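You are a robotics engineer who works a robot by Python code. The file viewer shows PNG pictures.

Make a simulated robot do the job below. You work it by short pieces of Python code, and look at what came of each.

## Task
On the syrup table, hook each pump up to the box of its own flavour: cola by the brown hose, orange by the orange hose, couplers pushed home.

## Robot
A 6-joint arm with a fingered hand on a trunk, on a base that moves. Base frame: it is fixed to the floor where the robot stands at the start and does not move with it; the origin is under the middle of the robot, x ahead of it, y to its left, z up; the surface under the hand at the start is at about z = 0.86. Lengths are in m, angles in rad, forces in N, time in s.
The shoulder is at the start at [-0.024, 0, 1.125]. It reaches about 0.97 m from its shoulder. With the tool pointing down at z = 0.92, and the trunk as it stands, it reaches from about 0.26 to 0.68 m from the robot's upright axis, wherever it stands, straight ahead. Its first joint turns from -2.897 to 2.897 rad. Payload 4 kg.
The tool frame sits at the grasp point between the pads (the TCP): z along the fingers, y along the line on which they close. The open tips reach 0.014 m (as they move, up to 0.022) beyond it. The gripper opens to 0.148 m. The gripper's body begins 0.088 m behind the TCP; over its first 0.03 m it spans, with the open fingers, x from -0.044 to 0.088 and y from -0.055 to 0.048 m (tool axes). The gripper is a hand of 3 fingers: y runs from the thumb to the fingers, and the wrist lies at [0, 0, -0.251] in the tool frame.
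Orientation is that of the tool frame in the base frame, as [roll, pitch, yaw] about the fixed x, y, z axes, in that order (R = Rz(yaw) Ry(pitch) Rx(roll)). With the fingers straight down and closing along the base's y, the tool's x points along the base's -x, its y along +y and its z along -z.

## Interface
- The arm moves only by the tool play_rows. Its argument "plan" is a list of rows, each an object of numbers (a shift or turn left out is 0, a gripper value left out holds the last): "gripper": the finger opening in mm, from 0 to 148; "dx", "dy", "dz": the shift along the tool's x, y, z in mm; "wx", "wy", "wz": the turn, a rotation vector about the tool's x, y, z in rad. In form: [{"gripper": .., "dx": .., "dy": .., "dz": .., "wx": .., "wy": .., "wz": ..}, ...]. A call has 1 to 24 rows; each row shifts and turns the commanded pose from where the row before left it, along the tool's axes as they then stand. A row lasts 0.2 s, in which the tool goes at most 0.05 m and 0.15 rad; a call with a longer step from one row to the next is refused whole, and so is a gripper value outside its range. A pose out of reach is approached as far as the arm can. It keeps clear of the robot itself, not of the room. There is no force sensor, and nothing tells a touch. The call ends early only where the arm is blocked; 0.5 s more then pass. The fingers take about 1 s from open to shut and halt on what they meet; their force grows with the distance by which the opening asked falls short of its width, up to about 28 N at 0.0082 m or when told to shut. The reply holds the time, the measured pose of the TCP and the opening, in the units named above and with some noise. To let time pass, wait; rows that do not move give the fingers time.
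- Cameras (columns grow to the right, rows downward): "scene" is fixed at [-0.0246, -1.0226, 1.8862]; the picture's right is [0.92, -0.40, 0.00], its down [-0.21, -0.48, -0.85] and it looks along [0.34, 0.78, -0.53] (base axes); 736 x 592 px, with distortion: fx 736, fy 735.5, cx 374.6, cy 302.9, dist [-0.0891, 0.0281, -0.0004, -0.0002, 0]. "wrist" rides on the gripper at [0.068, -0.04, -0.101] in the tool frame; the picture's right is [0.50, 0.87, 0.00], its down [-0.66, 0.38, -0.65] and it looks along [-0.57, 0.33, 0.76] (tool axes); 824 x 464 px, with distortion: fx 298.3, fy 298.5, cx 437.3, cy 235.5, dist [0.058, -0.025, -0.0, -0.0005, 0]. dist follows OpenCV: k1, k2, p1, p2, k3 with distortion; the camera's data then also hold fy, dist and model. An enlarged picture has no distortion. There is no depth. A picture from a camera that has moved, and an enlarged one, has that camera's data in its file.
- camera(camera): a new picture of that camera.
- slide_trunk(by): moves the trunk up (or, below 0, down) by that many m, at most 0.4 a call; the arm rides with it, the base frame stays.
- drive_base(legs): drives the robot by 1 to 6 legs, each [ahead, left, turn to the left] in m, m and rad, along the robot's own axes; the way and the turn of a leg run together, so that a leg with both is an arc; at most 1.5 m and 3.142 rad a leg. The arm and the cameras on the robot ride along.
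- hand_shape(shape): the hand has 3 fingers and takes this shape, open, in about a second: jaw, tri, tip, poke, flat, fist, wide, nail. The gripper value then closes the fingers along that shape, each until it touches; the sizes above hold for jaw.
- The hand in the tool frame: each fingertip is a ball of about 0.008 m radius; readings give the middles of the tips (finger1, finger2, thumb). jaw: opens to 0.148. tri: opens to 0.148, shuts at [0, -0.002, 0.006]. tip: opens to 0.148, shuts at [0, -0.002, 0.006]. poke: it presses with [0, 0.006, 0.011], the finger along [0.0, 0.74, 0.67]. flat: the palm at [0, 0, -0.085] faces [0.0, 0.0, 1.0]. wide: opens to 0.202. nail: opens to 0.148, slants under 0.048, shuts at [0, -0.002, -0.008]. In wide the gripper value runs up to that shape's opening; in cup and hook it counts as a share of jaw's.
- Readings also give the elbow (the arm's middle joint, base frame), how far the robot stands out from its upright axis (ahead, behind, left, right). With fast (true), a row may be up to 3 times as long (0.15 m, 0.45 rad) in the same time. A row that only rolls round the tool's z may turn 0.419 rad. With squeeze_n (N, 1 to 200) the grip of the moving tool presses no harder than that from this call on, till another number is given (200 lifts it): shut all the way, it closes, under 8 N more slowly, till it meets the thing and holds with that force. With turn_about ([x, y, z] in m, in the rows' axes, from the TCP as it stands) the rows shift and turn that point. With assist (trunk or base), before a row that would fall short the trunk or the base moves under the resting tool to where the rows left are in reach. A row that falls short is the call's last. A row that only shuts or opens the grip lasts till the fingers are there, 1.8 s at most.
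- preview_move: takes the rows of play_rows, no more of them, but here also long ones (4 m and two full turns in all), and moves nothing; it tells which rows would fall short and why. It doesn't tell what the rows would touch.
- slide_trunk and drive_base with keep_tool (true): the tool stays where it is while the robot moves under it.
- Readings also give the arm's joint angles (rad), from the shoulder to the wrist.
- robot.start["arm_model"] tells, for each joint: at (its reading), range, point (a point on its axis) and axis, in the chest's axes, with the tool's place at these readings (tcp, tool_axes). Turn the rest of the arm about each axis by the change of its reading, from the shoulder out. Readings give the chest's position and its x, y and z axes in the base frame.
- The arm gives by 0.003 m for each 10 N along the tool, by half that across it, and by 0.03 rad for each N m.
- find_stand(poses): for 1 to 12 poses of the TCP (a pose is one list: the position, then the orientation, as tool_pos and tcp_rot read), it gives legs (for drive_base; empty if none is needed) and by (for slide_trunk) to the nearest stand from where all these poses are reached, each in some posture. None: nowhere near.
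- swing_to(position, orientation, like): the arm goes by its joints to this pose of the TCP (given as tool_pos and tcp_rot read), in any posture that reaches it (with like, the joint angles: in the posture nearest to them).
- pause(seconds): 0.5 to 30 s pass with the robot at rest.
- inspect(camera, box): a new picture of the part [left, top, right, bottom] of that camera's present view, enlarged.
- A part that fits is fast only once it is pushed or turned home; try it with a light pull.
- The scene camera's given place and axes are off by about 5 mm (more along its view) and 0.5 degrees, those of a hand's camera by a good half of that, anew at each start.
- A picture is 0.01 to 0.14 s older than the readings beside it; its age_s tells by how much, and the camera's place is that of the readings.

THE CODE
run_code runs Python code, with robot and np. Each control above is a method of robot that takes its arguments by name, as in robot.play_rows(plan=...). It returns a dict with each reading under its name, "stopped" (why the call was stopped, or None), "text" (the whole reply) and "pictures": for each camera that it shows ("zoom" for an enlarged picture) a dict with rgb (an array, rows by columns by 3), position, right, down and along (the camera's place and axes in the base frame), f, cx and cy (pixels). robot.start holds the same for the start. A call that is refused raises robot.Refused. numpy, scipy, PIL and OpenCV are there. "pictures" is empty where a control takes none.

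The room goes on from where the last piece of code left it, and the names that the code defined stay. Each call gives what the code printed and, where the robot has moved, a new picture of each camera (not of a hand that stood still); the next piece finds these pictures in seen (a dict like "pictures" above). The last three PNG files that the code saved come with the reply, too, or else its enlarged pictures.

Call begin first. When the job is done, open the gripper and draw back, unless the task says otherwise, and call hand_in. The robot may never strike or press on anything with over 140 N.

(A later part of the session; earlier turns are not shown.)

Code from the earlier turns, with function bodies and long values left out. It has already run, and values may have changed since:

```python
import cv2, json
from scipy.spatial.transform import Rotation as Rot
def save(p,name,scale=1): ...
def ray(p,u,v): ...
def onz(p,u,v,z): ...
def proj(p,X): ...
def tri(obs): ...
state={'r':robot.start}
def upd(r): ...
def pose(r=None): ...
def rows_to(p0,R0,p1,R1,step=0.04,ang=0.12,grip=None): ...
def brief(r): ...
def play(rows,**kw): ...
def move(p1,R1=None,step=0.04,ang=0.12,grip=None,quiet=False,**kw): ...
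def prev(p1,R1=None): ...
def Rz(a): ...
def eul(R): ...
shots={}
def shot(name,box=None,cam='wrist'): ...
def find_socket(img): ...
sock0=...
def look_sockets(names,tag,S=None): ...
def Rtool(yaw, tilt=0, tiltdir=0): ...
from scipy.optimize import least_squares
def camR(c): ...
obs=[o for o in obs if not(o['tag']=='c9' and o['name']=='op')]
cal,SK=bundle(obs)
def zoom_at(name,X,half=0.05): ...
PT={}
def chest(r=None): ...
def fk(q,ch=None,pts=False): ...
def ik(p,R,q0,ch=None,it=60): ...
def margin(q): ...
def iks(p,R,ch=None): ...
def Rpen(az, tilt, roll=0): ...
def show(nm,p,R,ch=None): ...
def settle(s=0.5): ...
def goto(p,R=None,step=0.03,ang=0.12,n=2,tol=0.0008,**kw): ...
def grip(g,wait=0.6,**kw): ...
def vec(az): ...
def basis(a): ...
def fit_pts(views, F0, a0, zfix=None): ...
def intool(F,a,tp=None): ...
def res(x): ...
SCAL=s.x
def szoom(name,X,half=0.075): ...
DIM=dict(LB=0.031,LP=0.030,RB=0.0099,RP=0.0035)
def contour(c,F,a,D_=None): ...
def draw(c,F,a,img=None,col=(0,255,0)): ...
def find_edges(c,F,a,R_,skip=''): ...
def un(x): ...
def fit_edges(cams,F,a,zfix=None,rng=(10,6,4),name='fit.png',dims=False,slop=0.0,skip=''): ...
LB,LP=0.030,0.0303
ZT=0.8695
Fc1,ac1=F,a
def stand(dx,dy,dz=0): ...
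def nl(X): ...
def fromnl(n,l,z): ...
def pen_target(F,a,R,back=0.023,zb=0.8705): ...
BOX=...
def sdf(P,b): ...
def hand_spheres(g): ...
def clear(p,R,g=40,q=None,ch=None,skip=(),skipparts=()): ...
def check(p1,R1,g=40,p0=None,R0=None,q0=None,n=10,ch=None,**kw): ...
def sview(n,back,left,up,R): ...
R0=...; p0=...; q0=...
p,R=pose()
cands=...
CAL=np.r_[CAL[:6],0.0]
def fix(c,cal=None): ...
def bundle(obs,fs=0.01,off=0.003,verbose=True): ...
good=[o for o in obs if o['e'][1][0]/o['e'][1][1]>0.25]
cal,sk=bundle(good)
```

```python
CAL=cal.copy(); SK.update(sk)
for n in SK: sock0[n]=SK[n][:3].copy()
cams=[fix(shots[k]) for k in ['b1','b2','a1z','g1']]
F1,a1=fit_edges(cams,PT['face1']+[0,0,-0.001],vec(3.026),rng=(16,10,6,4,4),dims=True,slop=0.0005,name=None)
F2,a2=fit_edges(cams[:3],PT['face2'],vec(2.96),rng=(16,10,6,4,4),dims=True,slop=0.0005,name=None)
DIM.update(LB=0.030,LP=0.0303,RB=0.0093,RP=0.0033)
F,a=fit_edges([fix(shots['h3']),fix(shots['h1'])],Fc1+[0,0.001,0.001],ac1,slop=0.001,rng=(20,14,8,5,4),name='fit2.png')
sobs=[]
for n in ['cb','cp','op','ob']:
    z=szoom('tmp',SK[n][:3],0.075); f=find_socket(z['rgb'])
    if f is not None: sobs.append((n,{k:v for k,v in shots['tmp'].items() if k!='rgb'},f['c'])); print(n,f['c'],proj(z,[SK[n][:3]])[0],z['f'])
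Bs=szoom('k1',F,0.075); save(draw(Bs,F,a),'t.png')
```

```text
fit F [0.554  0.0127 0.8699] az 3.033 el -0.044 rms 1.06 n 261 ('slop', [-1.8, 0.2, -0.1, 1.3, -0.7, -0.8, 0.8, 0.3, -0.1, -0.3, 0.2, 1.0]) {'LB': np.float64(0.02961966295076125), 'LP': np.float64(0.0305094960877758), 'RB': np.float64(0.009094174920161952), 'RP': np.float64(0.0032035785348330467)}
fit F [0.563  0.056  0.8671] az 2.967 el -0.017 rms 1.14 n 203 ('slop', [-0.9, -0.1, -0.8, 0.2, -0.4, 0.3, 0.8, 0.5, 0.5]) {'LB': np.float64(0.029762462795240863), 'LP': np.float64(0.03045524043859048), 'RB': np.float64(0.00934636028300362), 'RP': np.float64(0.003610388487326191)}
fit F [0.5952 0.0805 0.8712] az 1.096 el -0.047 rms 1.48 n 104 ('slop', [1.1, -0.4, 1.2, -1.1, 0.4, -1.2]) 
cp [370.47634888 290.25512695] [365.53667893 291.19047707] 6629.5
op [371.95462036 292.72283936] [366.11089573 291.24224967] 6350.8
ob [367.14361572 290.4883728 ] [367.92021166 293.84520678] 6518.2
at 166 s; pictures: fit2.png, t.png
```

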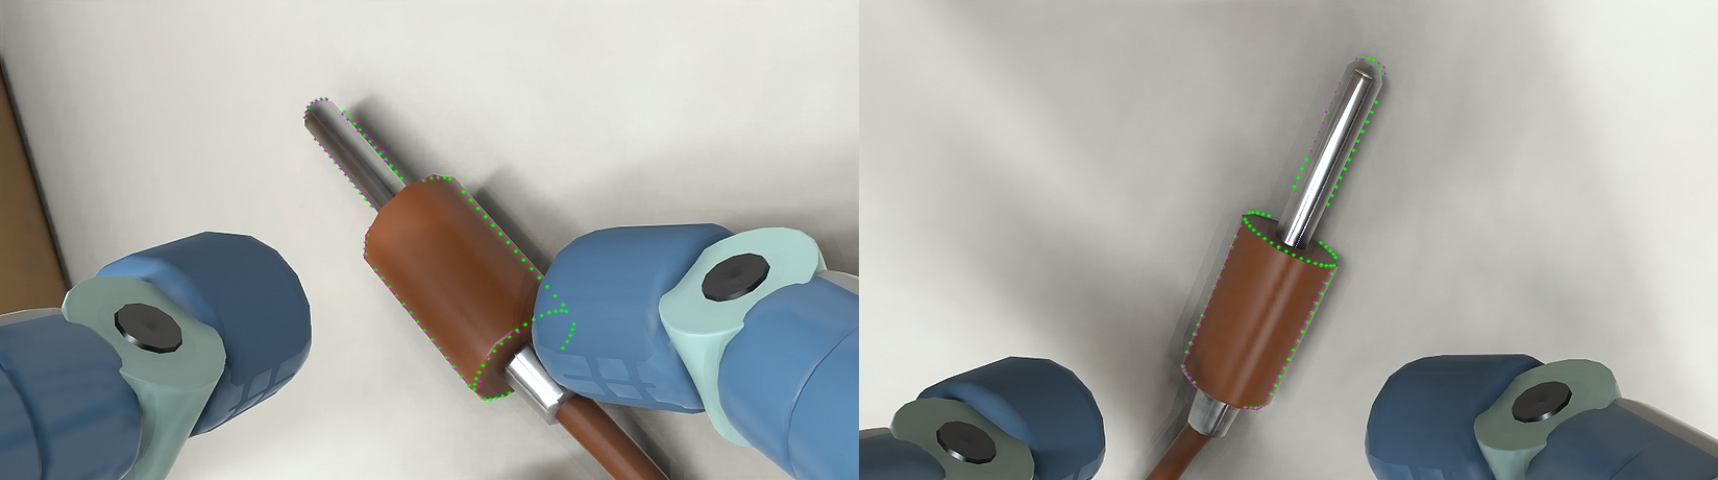

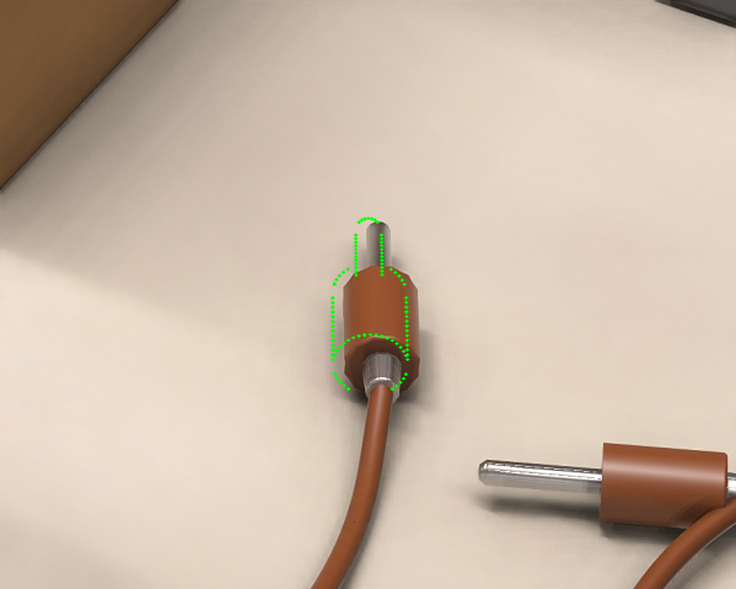

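```python
def calib_scene():
    global SCAL
    def res(x):
        return np.concatenate([(proj(fix(c,x),[SK[n][:3]])[0]-uv)/3 for n,c,uv in sobs]+[x[:3]/0.007,x[3:6]/0.01,x[6:]/0.01])
    s=least_squares(res,np.zeros(7),x_scale=0.001); SCAL=s.x; print(np.round(SCAL,4),np.round(s.fun,1))
Fc1=np.array([0.5958,0.0803,0.8705]); azc=1.097; ac1=vec(azc); Rg=Rpen(azc,0.8)
tg=pen_target(Fc1,ac1,Rg)
pp=tg-Rg[:,2]*0.03+[0,0,0.08]
mid=np.array([0.47,0.0,1.0])
print(check(mid,Rpen(0.7,0.7),120)); move(mid,Rpen(0.7,0.7),quiet=True)
grip(34,1.0)
print(check(pp,Rg,34)); move(pp,Rg,quiet=True)
z=szoom('tmp',SK['cb'][:3],0.075); f=find_socket(z['rgb'])
if f is not None: sobs.append(('cb',{k:v for k,v in shots['tmp'].items() if k!='rgb'},f['c']))
calib_scene(); print(len(sobs))
goto(tg+[0,0,0.022],Rg,step=0.015)
A=zoom_at('h4',Fc1,0.04)
F,a=fit_edges([A],Fc1,ac1,rng=(16,10,6,4)); intool(F,a)
```

```text
{'clear': (0.067, 'table', 'tip'), 'margin': 0.48, 'jump': 0.06, 'err': 0.0, 'q': array([0.39, 0.44, 0.  , 1.84, 1.14, 0.73, 1.17])}
grip 34 w 0.0323 [[21.0, 12.4, 5.5], [-20.7, 11.3, 6.2], [-0.5, -25.8, 6.2]]
{'clear': (0.102, 'table', 'tip'), 'margin': 0.78, 'jump': 0.09, 'err': 0.0, 'q': array([0.32, 0.82, 0.  , 1.19, 0.97, 1.1 , 1.21])}
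[-0.0023 -0.001   0.0003  0.0013 -0.0102  0.0002  0.001 ] [-0.1  0.2  0.  -0.1 -0.1  0.1  0.2 -0.2 -0.3 -0.1  0.   0.1 -1.   0.
  0.1]
4
t 176.8 pos [0.5866, 0.0632, 0.9026] rot [-2.342, -0.001, -0.473] w 0.0323 q [0.278, 0.958, 0.0, 1.168, 1.035, 1.007, 1.131] stopped None
fit F [0.5983 0.0766 0.8755] az 1.118 el -0.079 rms 1.17 n 55  
in tool: face [ 4.3  7.4 31.3] axis [-0.02  -0.638  0.77 ] tip [  3.7 -11.9  54.6]
at 177 s; pictures: scene, wrist, fit.png
```

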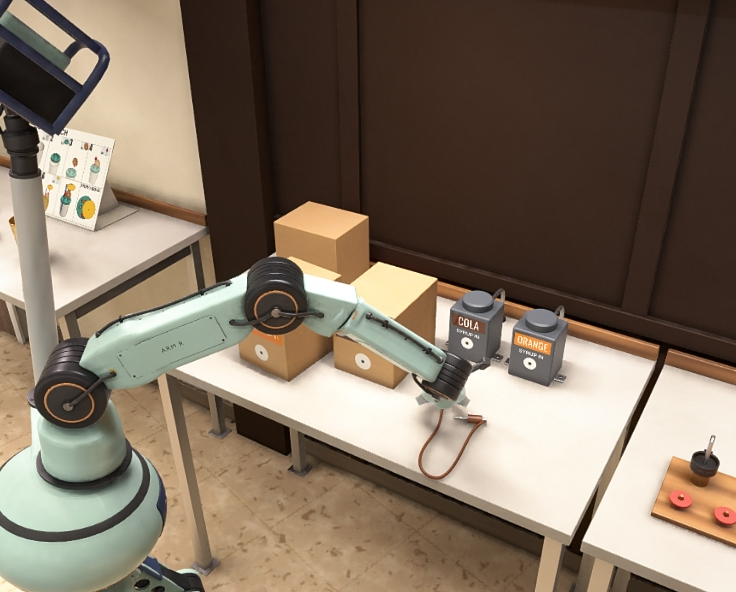

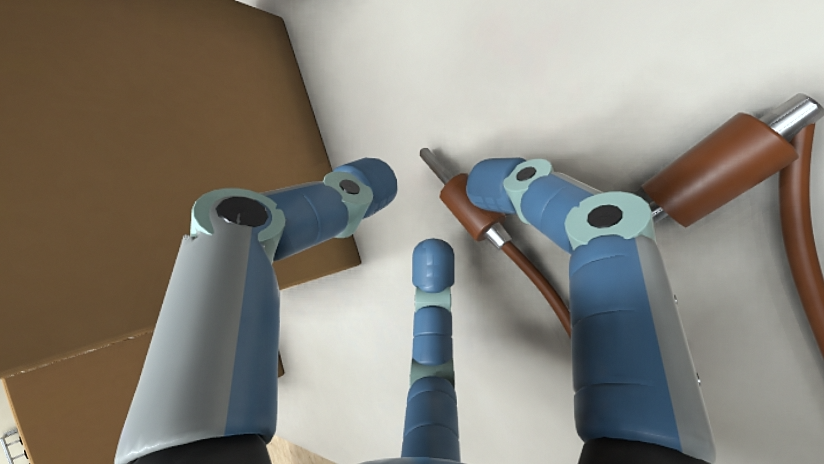

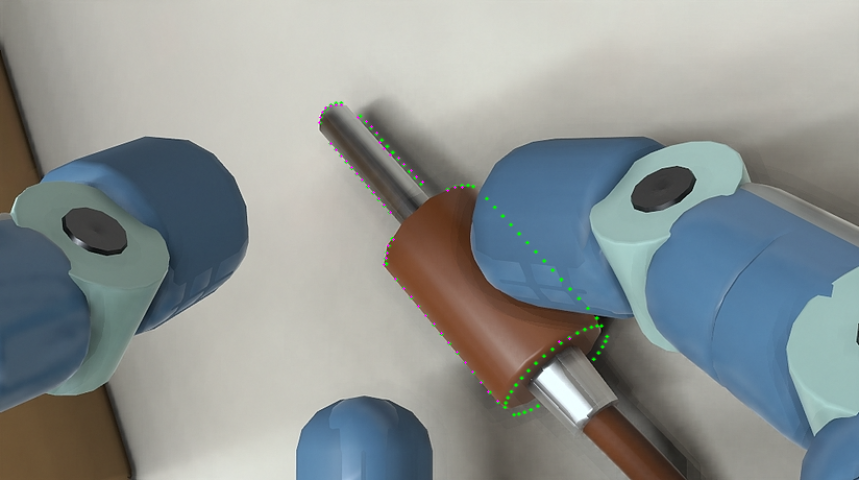

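```python
goto(tg,Rg,step=0.006)
print(state['r']['fingertips'])
A=zoom_at('h5',Fc1,0.04)
grip(0,0.8,squeeze_n=10)
A=zoom_at('h6',Fc1,0.04)
```

```text
t 180.8 pos [0.5866, 0.0623, 0.8829] rot [-2.345, -0.001, -0.472] w 0.0334 q [0.279, 0.997, 0.0, 1.155, 1.045, 0.995, 1.103] stopped None
[[0.0215, 0.0127, 0.0053], [-0.022, 0.012, 0.0048], [-0.0003, -0.0254, 0.0054]]
grip 0 w 0.0134 [[12.1, 6.0, 5.9], [-16.1, 7.7, 6.8], [-0.4, -10.0, 4.6]]
at 183 s; pictures: scene, wrist, 334_zoom.png, 338_zoom.png
```

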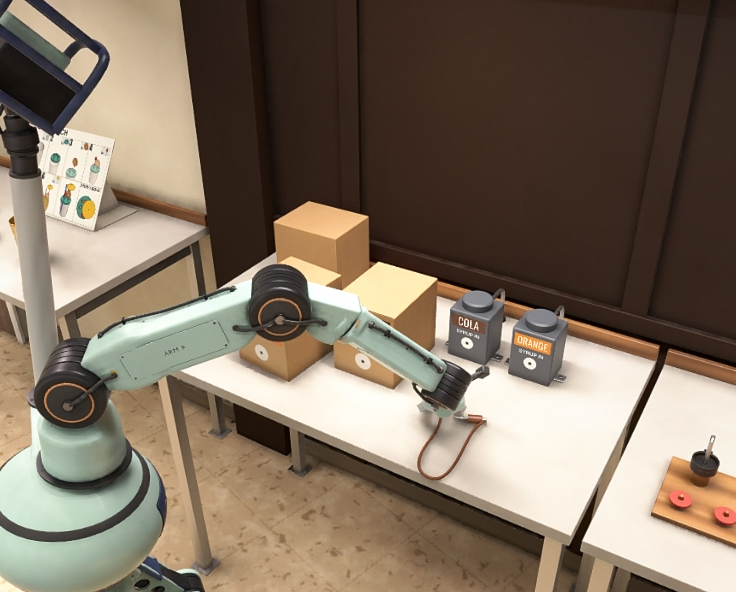

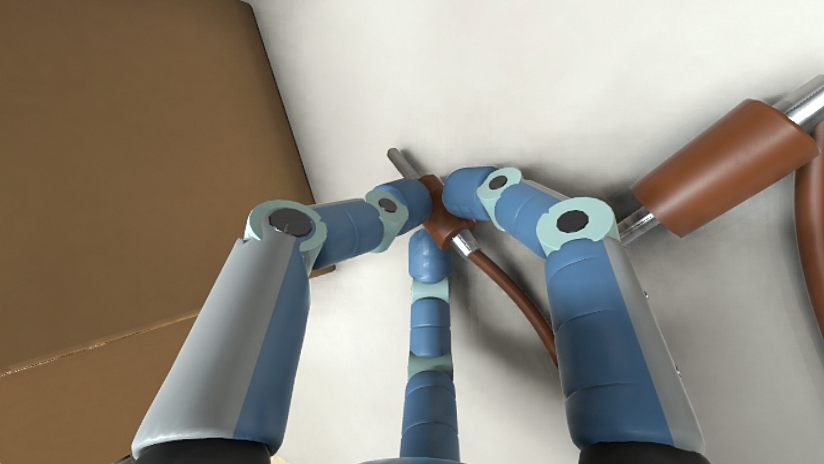

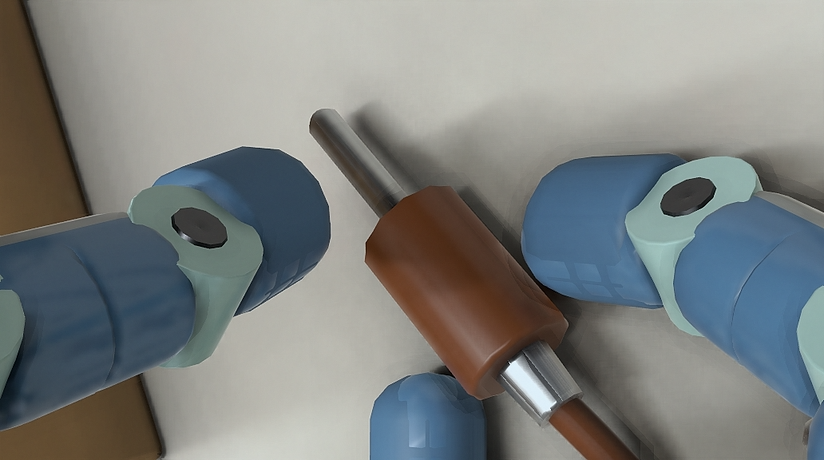

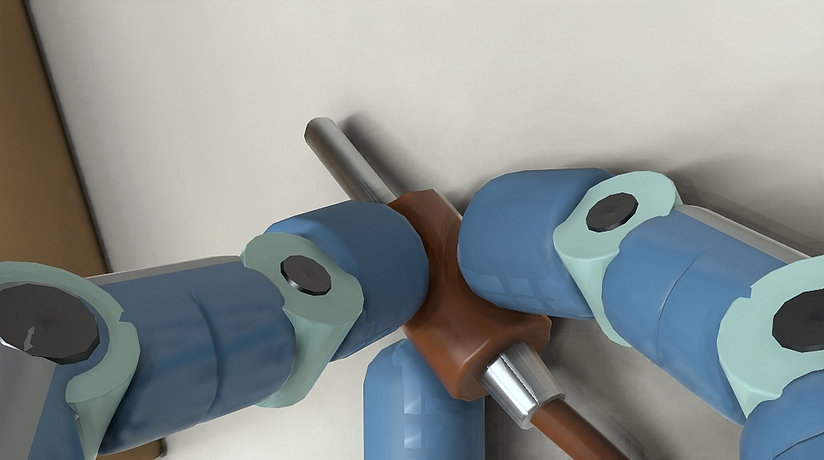

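```python
p,R=pose(); move(p+[0,0,0.015],step=0.004); settle(1.0); print(state['r']['fingertips'])
p,R=pose()
A=zoom_at('h7',p+R@[0,-0.005,0.015],0.04)
```

```text
t 184.3 pos [0.5867, 0.0631, 0.8953] rot [-2.346, -0.002, -0.473] w 0.0135 q [0.279, 0.97, 0.0, 1.164, 1.037, 1.004, 1.121] stopped None
[[0.0125, 0.0072, 0.0062], [-0.0161, 0.0077, 0.0068], [-0.0002, -0.009, 0.0042]]
at 185 s; pictures: scene, wrist, 343_zoom.png
```

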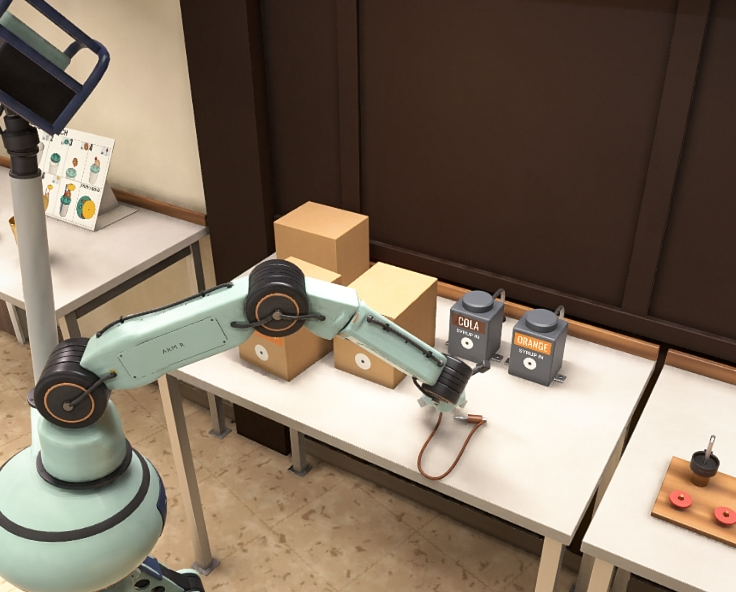

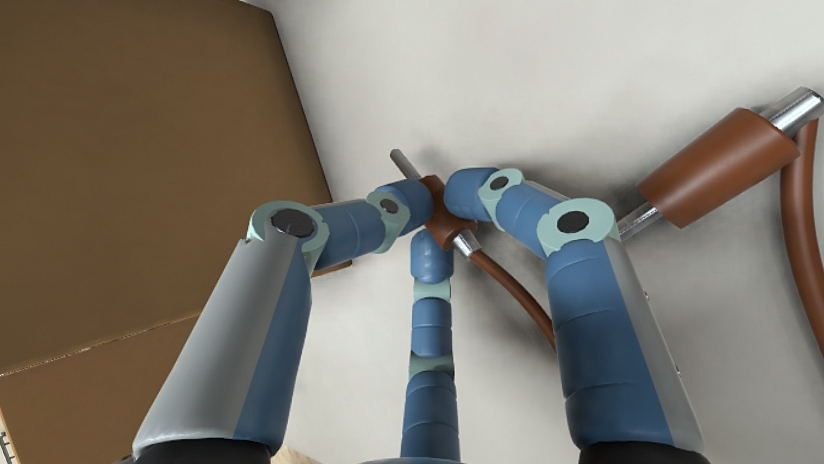

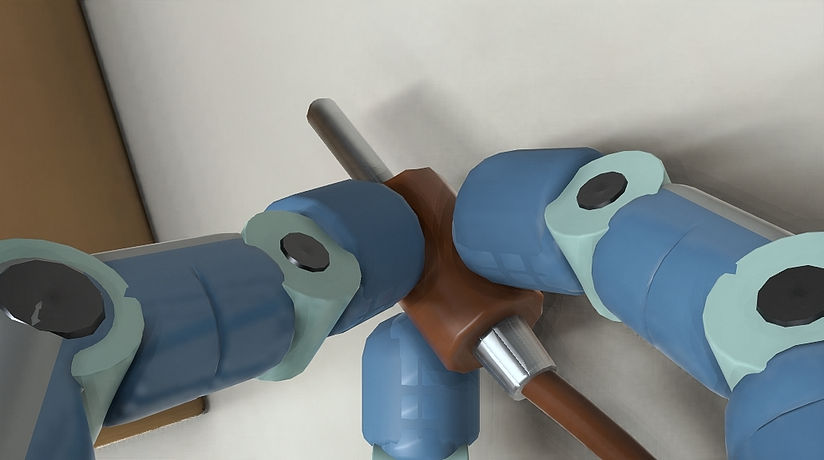

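```python
p,R=pose()
Ft0,at0=intool(Fc1,un(np.r_[0,0,0,azc,-0.04])[1],shots['h5']['tool'])
F,a=fit_edges([A],p+R@Ft0,R@at0,rng=(25,16,10,6,4),name='fit0.png'); Ft,at=intool(F,a)
Rb=Rpen(0.617,0.8)
p1=fromnl(0.46,-0.27,0.925)
print(check(p1,Rb,14))
move(p+[0,0,0.025],step=0.008,quiet=True)
move(p1,Rb,step=0.008,ang=0.04); settle(1.0); print(state['r']['fingertips'])
p,R=pose()
A=zoom_at('i1',p+R@Ft,0.04); Bs=szoom('i1s',p+R@Ft,0.07)
save(np.hstack([draw(A,p+R@Ft,R@at),cv2.resize(draw(Bs,p+R@Ft,R@at),(575,A['rgb'].shape[0]))]),'t.png')
```

```text
in tool: face [-0.  -5.3 23.1] axis [ 0.002 -0.67   0.742] tip [  0.1 -25.6  45.6]
fit F [0.5943 0.0833 0.8829] az 1.123 el -0.093 rms 1.38 n 41  
in tool: face [-2.7 -6.2 23.8] axis [-0.026 -0.63   0.776] tip [ -3.5 -25.3  47.3]
{'clear': (0.021, 'table', 'tip'), 'margin': 0.8, 'jump': 0.08, 'err': 0.0, 'q': array([0.28, 0.65, 0.  , 1.76, 1.56, 0.62, 0.9 ])}
t 189.4 pos [0.5321, 0.041, 0.925] rot [-2.338, -0.004, -0.953] w 0.0133 q [0.283, 0.656, 0.0, 1.763, 1.564, 0.625, 0.887] stopped None
[[0.0139, 0.0067, 0.0061], [-0.0152, 0.0084, 0.0061], [-0.0002, -0.009, 0.0042]]
at 191 s; pictures: scene, wrist, fit0.png, t.png
```

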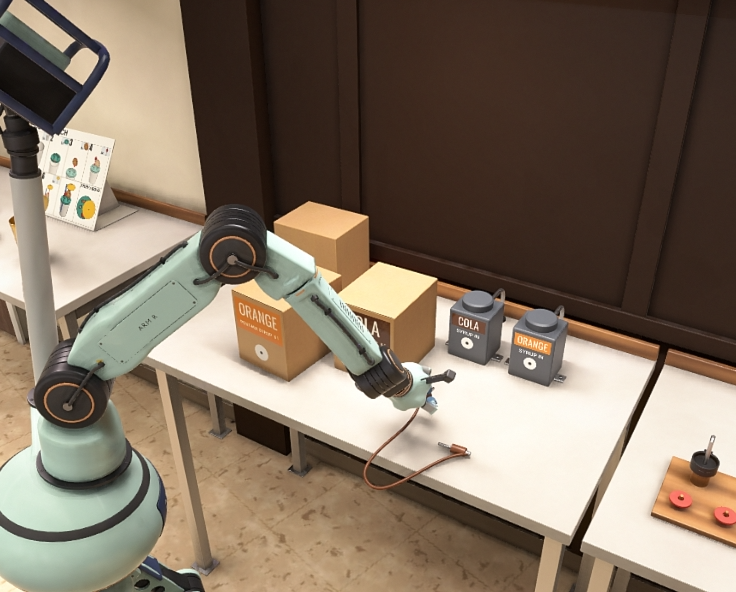

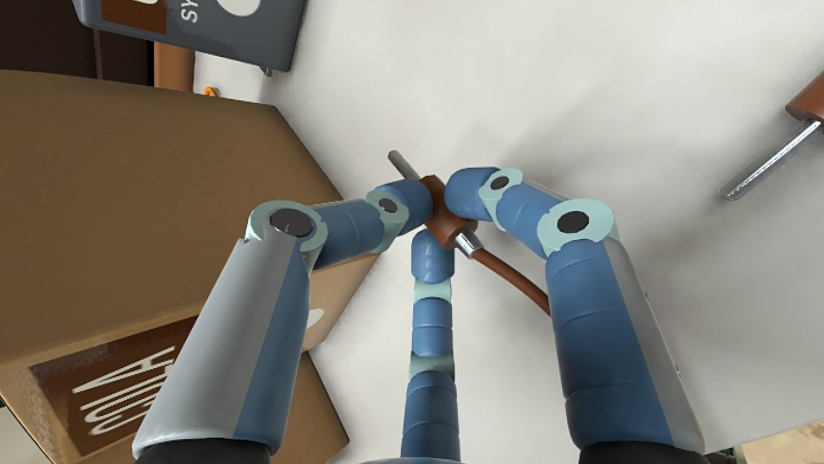

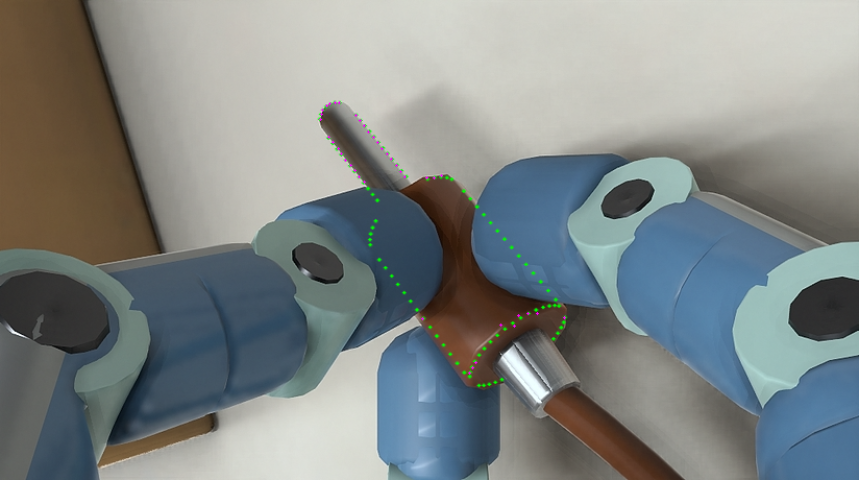

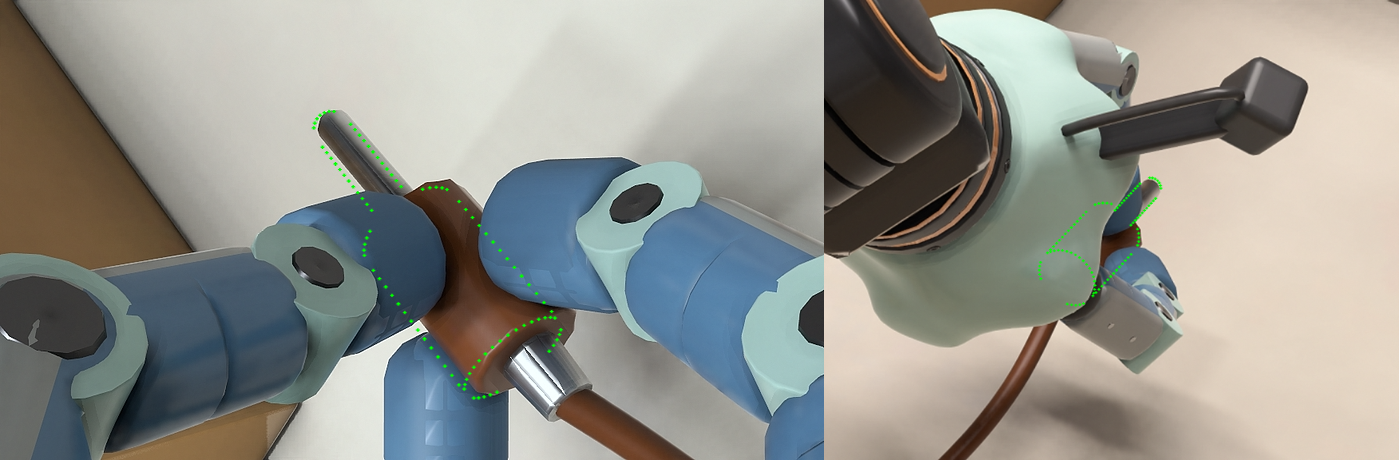

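```python
F,a=fit_edges([A],p+R@Ft,R@at,rng=(14,10,6,4),name=None); intool(F,a)
F,a=fit_edges([A,Bs],F,a,rng=(8,6,4),slop=0.0007,name='fit0.png'); Ft,at=intool(F,a)
Sf=fix(shot('t',cam='scene')); print('coupler2',nl(onz(Sf,459,450,0.87)),nl(onz(Sf,470,454,0.87)))
def align(Ft,at,n,R0,depth,dl=0,dz=0):
    # tool pose that puts the pin tip at the given depth on the socket axis
    d=vec(SK[n][3]); a=R0@at; ax=np.cross(a,d); Rr=Rot.from_rotvec(ax/np.linalg.norm(ax)*np.arcsin(np.linalg.norm(ax))).as_matrix()@R0
    tip=SK[n][:3]+d*depth+vec(SK[n][3]+np.pi/2)*dl+[0,0,dz]
    return tip-Rr@(Ft+at*LP),Rr
pp,RR=align(Ft,at,'cb',Rb,-0.015,-0.09); print(nl(pp),check(pp,RR,14))
move(pp,RR,step=0.008,ang=0.04); settle()
Sf=fix(shot('t',cam='scene'))
```

```text
fit F [0.5481 0.0517 0.9153] az 0.676 el -0.099 rms 0.93 n 35  
in tool: face [ 0.5 -6.2 20.4] axis [-0.059 -0.621  0.782] tip [ -1.3 -25.   44.1]
fit F [0.5476 0.0522 0.9149] az 0.677 el -0.096 rms 0.95 n 62 ('slop', [0.6, -0.3, 0.0, -0.6, 0.3, -0.0]) 
in tool: face [-0.2 -5.9 20.6] axis [-0.06  -0.623  0.78 ] tip [ -2.1 -24.8  44.2]
coupler2 [ 0.405 -0.383  0.87 ] [ 0.406 -0.406  0.87 ]
[ 0.444 -0.178  0.921] {'clear': (0.044, 'table', 'tip'), 'margin': 0.45, 'jump': 0.06, 'err': 0.0, 'q': array([0.18, 0.56, 0.  , 2.11, 2.13, 0.69, 0.39])}
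t 193.4 pos [0.4658, 0.1082, 0.9206] rot [-2.243, 0.005, -1.011] w 0.0133 q [0.187, 0.562, 0.0, 2.11, 2.124, 0.7, 0.393] stopped None
at 194 s; pictures: scene, wrist, fit0.png
```

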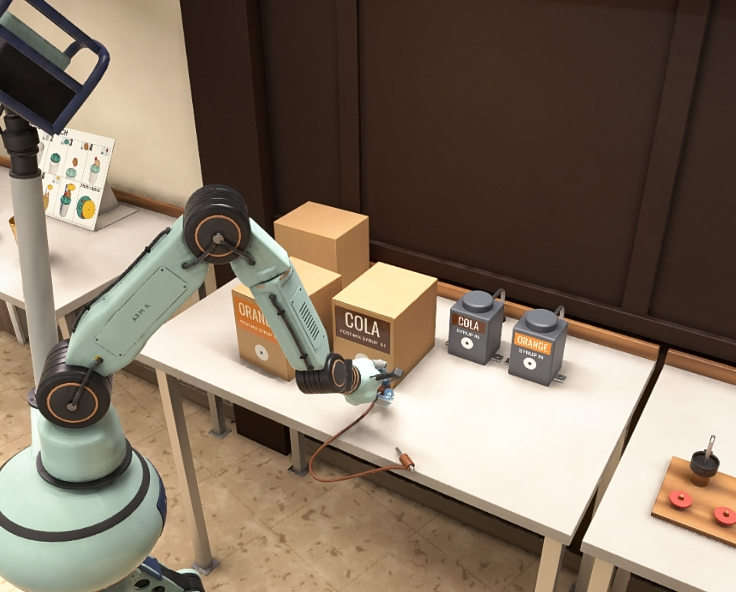

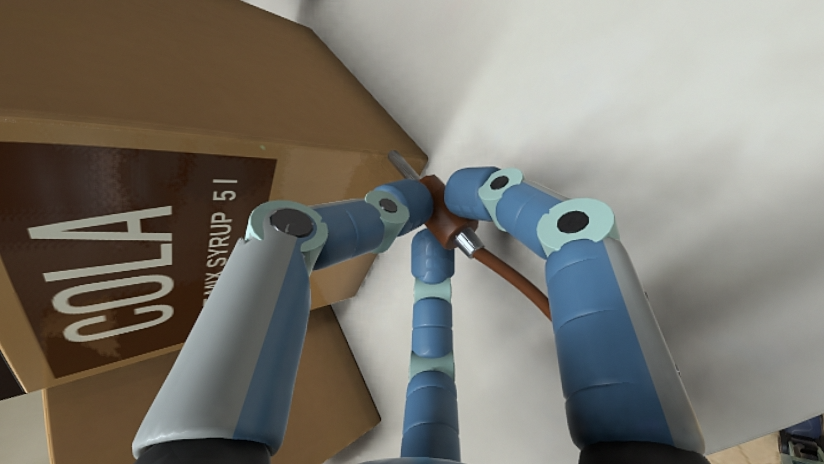

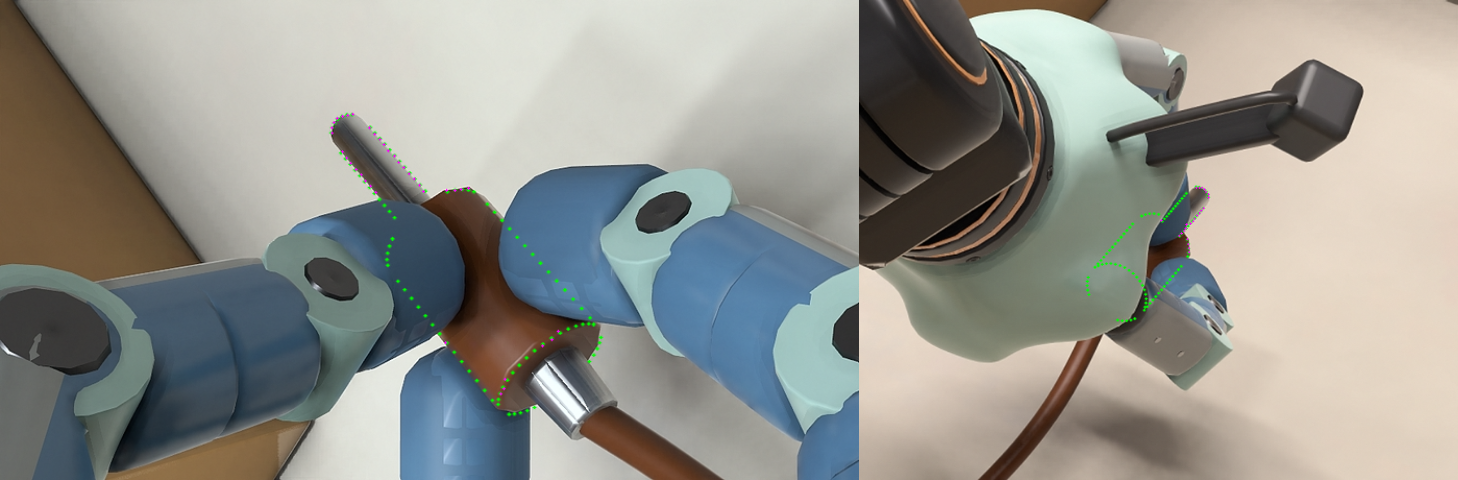

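```python
Bs=szoom('t',onz(Sf,380,450,0.87),0.15)
print('coupler2',nl(onz(Sf,405,460,0.87)),nl(onz(Sf,412,468,0.87)),nl(onz(Sf,397,449,0.87)))
```

```text
coupler2 [ 0.325 -0.305  0.87 ] [ 0.312 -0.328  0.87 ] [ 0.343 -0.276  0.87 ]
at 194 s; pictures: 357_zoom.png
```

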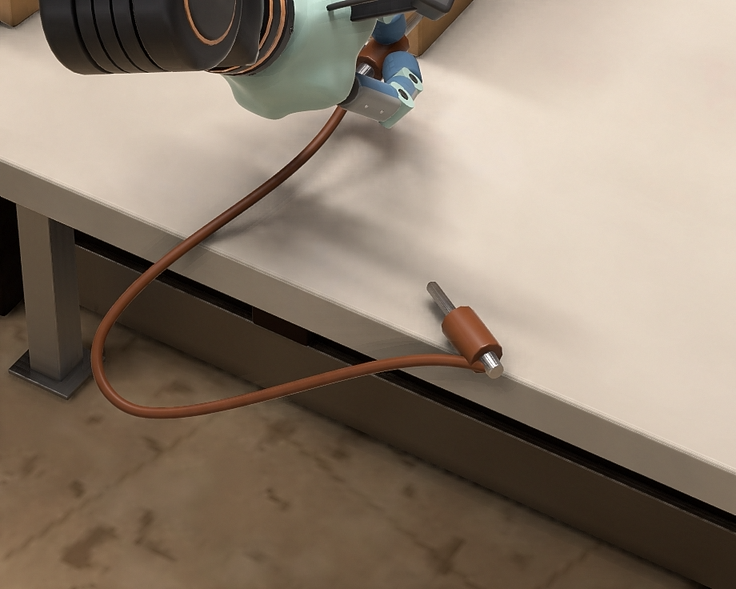

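```python
p1=fromnl(0.445,-0.21,0.965);R1_=Rpen(0.62,0.55)
print(check(p1,R1_,14))
move(p1,R1_,step=0.006,ang=0.04); settle()
Bs=szoom('t',onz(Sf,380,440,0.87),0.17)
```

```text
{'clear': (0.046, 'cb', 'dist'), 'margin': 0.47, 'jump': 0.15, 'err': 0.0, 'q': array([0.15, 0.46, 0.  , 1.84, 0.95, 0.49, 1.57])}
t 196.7 pos [0.4843, 0.0835, 0.9649] rot [-2.588, -0.002, -0.952] w 0.0131 q [0.154, 0.461, 0.0, 1.838, 0.967, 0.483, 1.552] stopped None
at 198 s; pictures: scene, wrist, 360_zoom.png
```

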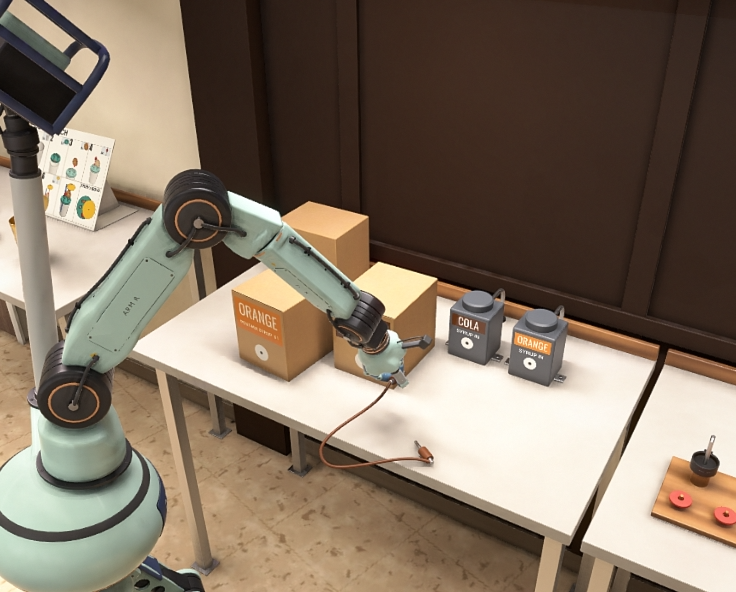

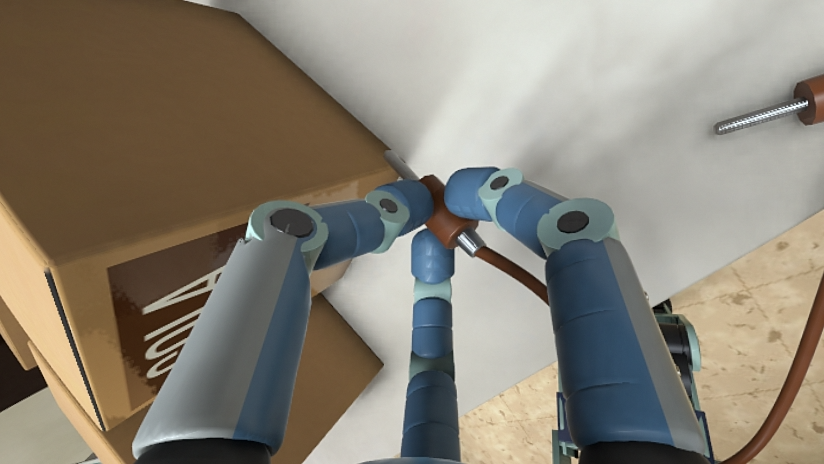

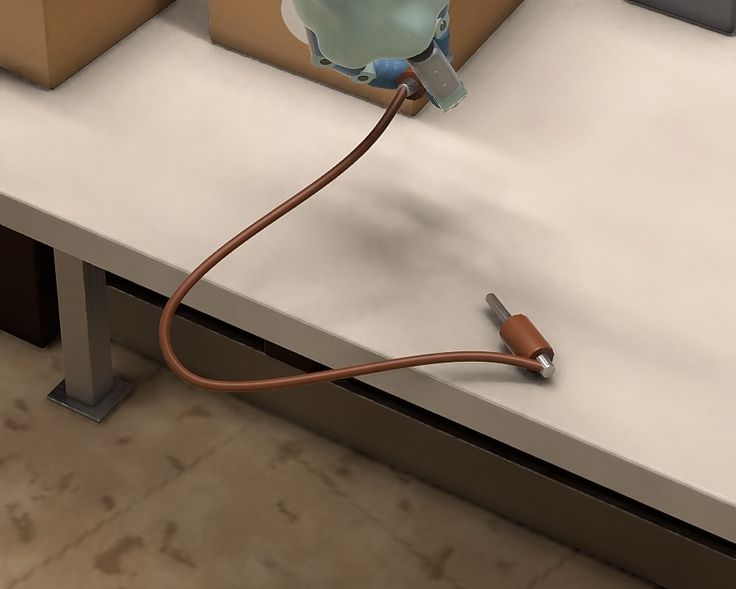

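```python
p1=fromnl(0.49,-0.29,0.95);R1_=Rpen(1.05,0.7)
print(check(p1,R1_,14))
move(p1,R1_,step=0.008,ang=0.04); settle()
r=upd(robot.drive_base(legs=[[0.085,-0.08,0]],keep_tool=True)); brief(r); print(r['robot x, y, heading'])
settle()
p1=fromnl(0.47,-0.33,0.93);R1_=Rpen(1.6,0.8)
print(check(p1,R1_,14))
```

```text
{'clear': (0.054, 'cb', 'dist'), 'margin': 0.77, 'jump': 0.08, 'err': 0.0, 'q': array([0.29, 0.81, 0.  , 1.27, 0.91, 0.98, 1.26])}
t 203.0 pos [0.5674, 0.0431, 0.9484] rot [-2.442, 0.004, -0.523] w 0.013 q [0.291, 0.813, 0.0, 1.267, 0.911, 0.979, 1.258] stopped None
t 206.8 pos [0.5703, 0.0406, 0.9496] rot [-2.44, 0.001, -0.524] w 0.0127 q [0.19, 0.585, 0.0, 1.737, 1.108, 0.778, 1.047] stopped None
[-0.0019, -0.0026, -0.002]
{'clear': (0.053, 'table', 'tip'), 'margin': 0.69, 'jump': 0.06, 'err': 0.0, 'q': array([0.29, 0.88, 0.  , 1.24, 0.82, 1.32, 0.86])}
at 207 s; pictures: scene, wrist
```

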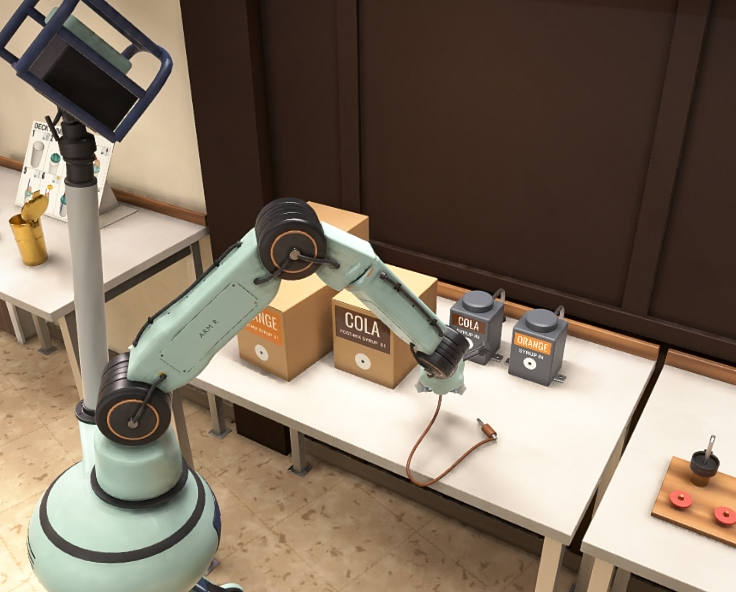

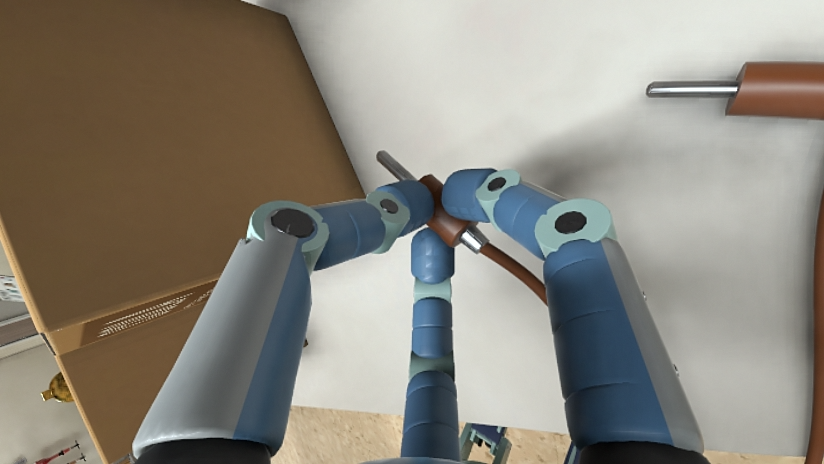

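```python
move(p1,R1_,step=0.008,ang=0.04); settle()
Sf=fix(shot('t',cam='scene'))
Bs=szoom('t',fromnl(0.47,-0.45,0.87),0.17)
```

```text
t 211.4 pos [0.5735, -0.0019, 0.93] rot [-2.342, -0.001, 0.031] w 0.0127 q [0.29, 0.878, 0.0, 1.25, 0.82, 1.316, 0.852] stopped None
at 212 s; pictures: scene, wrist, 370_zoom.png
```

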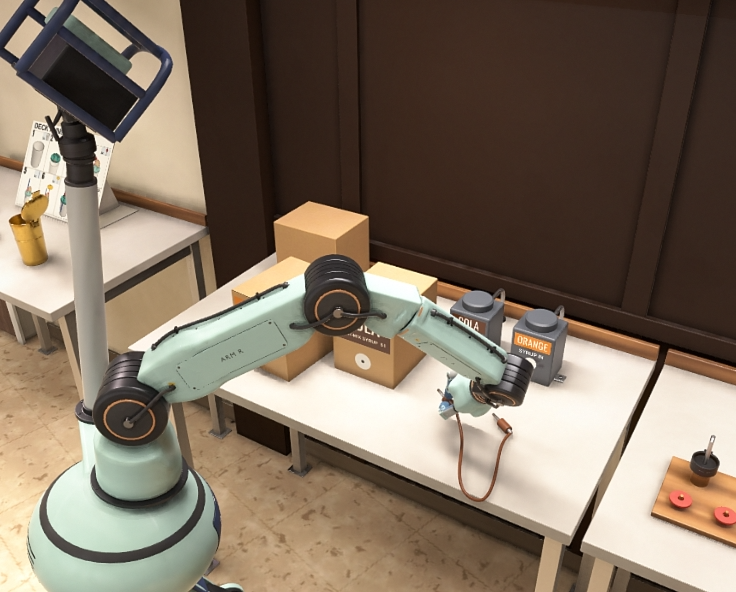

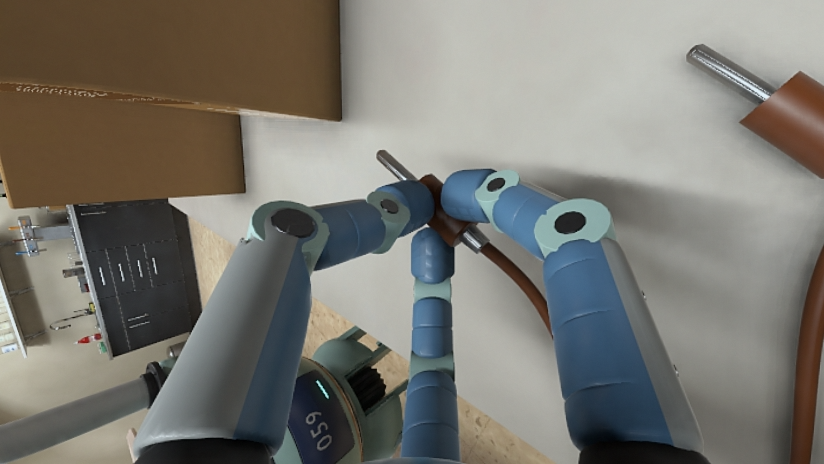

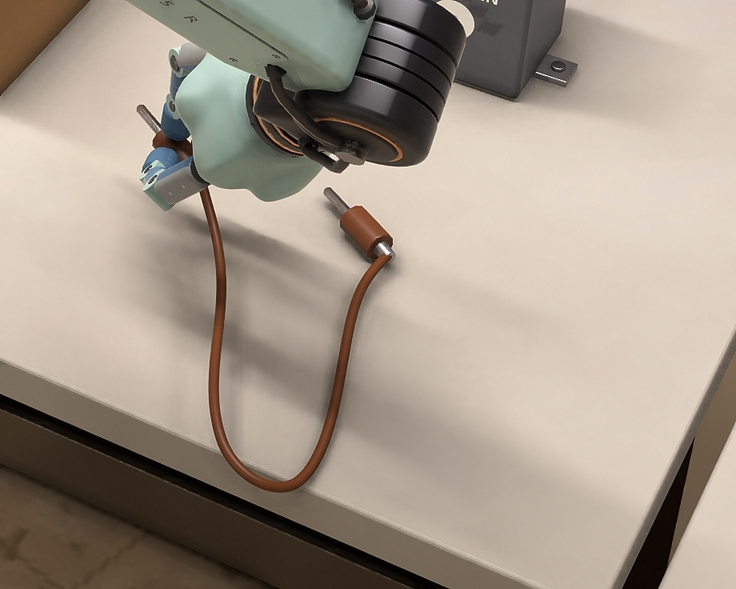

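```python
p,R=pose()
move(fromnl(0.48,-0.325,0.90),step=0.006,quiet=True)
goto(fromnl(0.48,-0.325,0.884),R1_,step=0.004,n=1)
grip(22,0.6); grip(34,0.6)
p,R=pose(); move(p+[0,0,0.07],step=0.008); settle()
Sf=fix(shot('t',cam='scene'))
Bs=szoom('t',fromnl(0.47,-0.43,0.87),0.17)
```

```text
t 217.2 pos [0.5788, 0.0077, 0.8839] rot [-2.339, 0.007, 0.033] w 0.0114 q [0.271, 0.972, 0.0, 1.204, 0.836, 1.276, 0.831] stopped None
grip 22 w 0.0221 [[16.5, 11.2, 5.4], [-16.9, 10.1, 6.1], [0.2, -18.9, 5.6]]
grip 34 w 0.0328 [[21.2, 11.7, 6.5], [-21.6, 11.9, 6.2], [0.3, -24.8, 5.9]]
t 222.2 pos [0.5802, 0.0091, 0.9526] rot [-2.341, 0.004, 0.028] w 0.0328 q [0.272, 0.855, 0.0, 1.223, 0.817, 1.342, 0.904] stopped None
at 223 s; pictures: scene, wrist, 384_zoom.png
```

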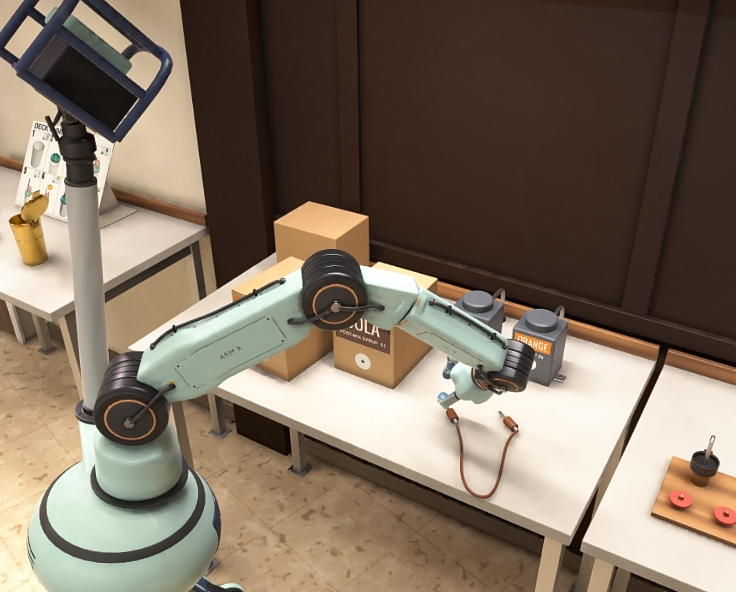

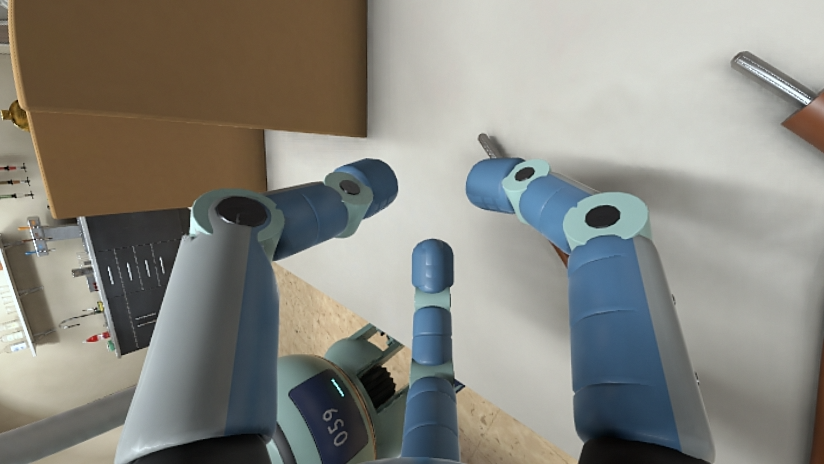

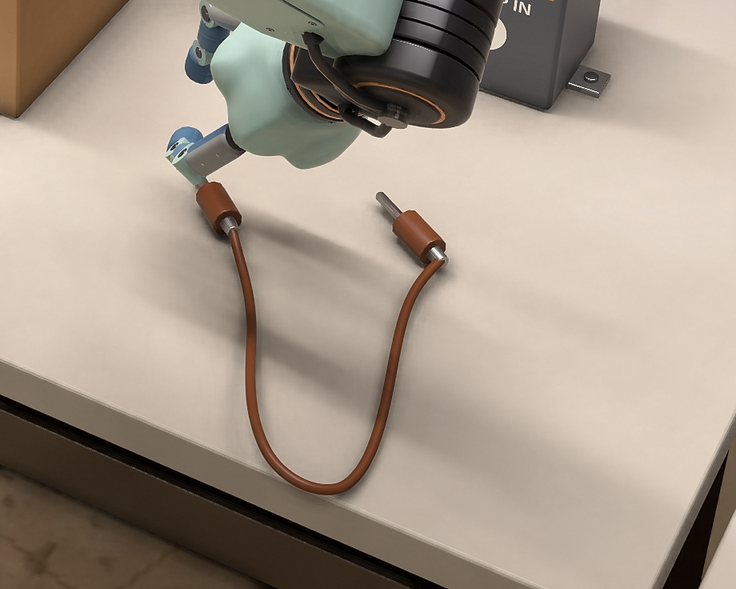

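```python
F,a=fit_pts([(Bs,dict(tip=(383,198),face=(404,220),fer=(441,260)))],fromnl(0.55,-0.42,0.87),vec(1.7),zfix=ZT)
print(F,np.arctan2(a[1],a[0]))
Bz=szoom('j1',F,0.06)
F,a=fit_edges([Bz],F,a,zfix=ZT); Fc,azc=F,np.arctan2(a[1],a[0])
for st in [(0,0),(0.06,-0.08),(0.09,-0.12),(0.12,-0.16),(0.04,-0.04)]:
    print(st); ch=stand(*st)
    print('  pick',[(np.round(q,2).tolist(),round(float(margin(q)),2)) for q in iks(Fc-a*0.015,Rpen(azc,0.8),ch) if q[5]>0])
    for t,b in [(0.8,0.02),(0.8,0.07),(0.95,0.02),(0.95,0.07)]:
        n='cp';qs=[q for q in iks(SK[n][:3]-vec(SK[n][3])*b,Rpen(SK[n][3],t),ch) if q[5]>0]
        print('  ',n,t,b,[(np.round(q,2).tolist(),round(float(margin(q)),2)) for q in qs])
```

```text
[ 0.68814379 -0.03905983  0.86948401] 1.5790342305457854
fit F [ 0.6875 -0.04    0.8695] az 1.608 el -0.003 rms 1.21 n 70  
(0, 0)
  pick []
   cp 0.8 0.02 [([-0.13, 0.8, 0.0, 1.47, 1.55, 0.34, 1.22], 1.1)]
   cp 0.8 0.07 [([-0.08, 0.72, 0.0, 1.66, 1.79, 0.38, 0.93], 0.9)]
   cp 0.95 0.02 [([-0.11, 0.82, 0.0, 1.55, 2.07, 0.47, 0.69], 0.79)]
   cp 0.95 0.07 [([-0.06, 0.74, 0.0, 1.73, 2.16, 0.55, 0.54], 0.7)]
(0.06, -0.08)
  pick [([0.22, 1.13, 0.0, 0.89, 0.82, 1.35, 0.97], 0.66)]
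   cp 0.8 0.02 [([-0.29, 0.72, 0.0, 1.66, 2.11, 0.25, 0.75], 0.75)]
   cp 0.8 0.07 [([-0.25, 0.64, 0.0, 1.84, 2.32, 0.33, 0.5], 0.54)]
   cp 0.95 0.02 [([-0.27, 0.74, 0.0, 1.74, 2.51, 0.46, 0.34], 0.36)]
   cp 0.95 0.07 [([-0.23, 0.67, 0.0, 1.91, 2.56, 0.56, 0.25], 0.31)]
(0.09, -0.12)
  pick [([0.17, 1.01, 0.0, 1.15, 0.87, 1.22, 0.89], 0.78)]
   cp 0.8 0.02 [([-0.38, 0.7, 0.0, 1.72, 2.46, 0.23, 0.46], 0.4)]
   cp 0.8 0.07 [([-0.35, 0.62, 0.0, 1.91, 2.61, 0.33, 0.28], 0.26)]
   cp 0.95 0.02 [([-0.36, 0.72, 0.0, 1.8, 2.72, 0.47, 0.19], 0.15)]
   cp 0.95 0.07 [([-0.33, 0.65, 0.0, 1.98, 2.74, 0.57, 0.13], 0.12)]
(0.12, -0.16)
  pick [([0.12, 0.93, 0.0, 1.35, 0.93, 1.12, 0.82], 0.89)]
   cp 0.8 0.02 [([-0.47, 0.69, 0.0, 1.76, 2.82, 0.23, 0.16], 0.04)]
   cp 0.8 0.07 [([-0.45, 0.61, 0.0, 1.95, 2.88, 0.33, 0.08], -0.02)]
   cp 0.95 0.02 [([-0.46, 0.71, 0.0, 1.84, 2.92, 0.48, 0.05], -0.06)]
   cp 0.95 0.07 [([-0.44, 0.64, 0.0, 2.02, 2.93, 0.59, 0.02], -0.06)]
(0.04, -0.04)
  pick [([0.27, 1.28, 0.0, 0.58, 0.79, 1.5, 1.05], 0.51)]
   cp 0.8 0.02 [([-0.21, 0.74, 0.0, 1.62, 1.89, 0.29, 0.92], 0.95)]
   cp 0.8 0.07 [([-0.17, 0.66, 0.0, 1.8, 2.11, 0.36, 0.66], 0.76)]
   cp 0.95 0.02 [([-0.19, 0.76, 0.0, 1.7, 2.33, 0.47, 0.47], 0.53)]
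   cp 0.95 0.07 [([-0.15, 0.69, 0.0, 1.87, 2.39, 0.56, 0.36], 0.47)]
at 223 s; pictures: fit.png
```

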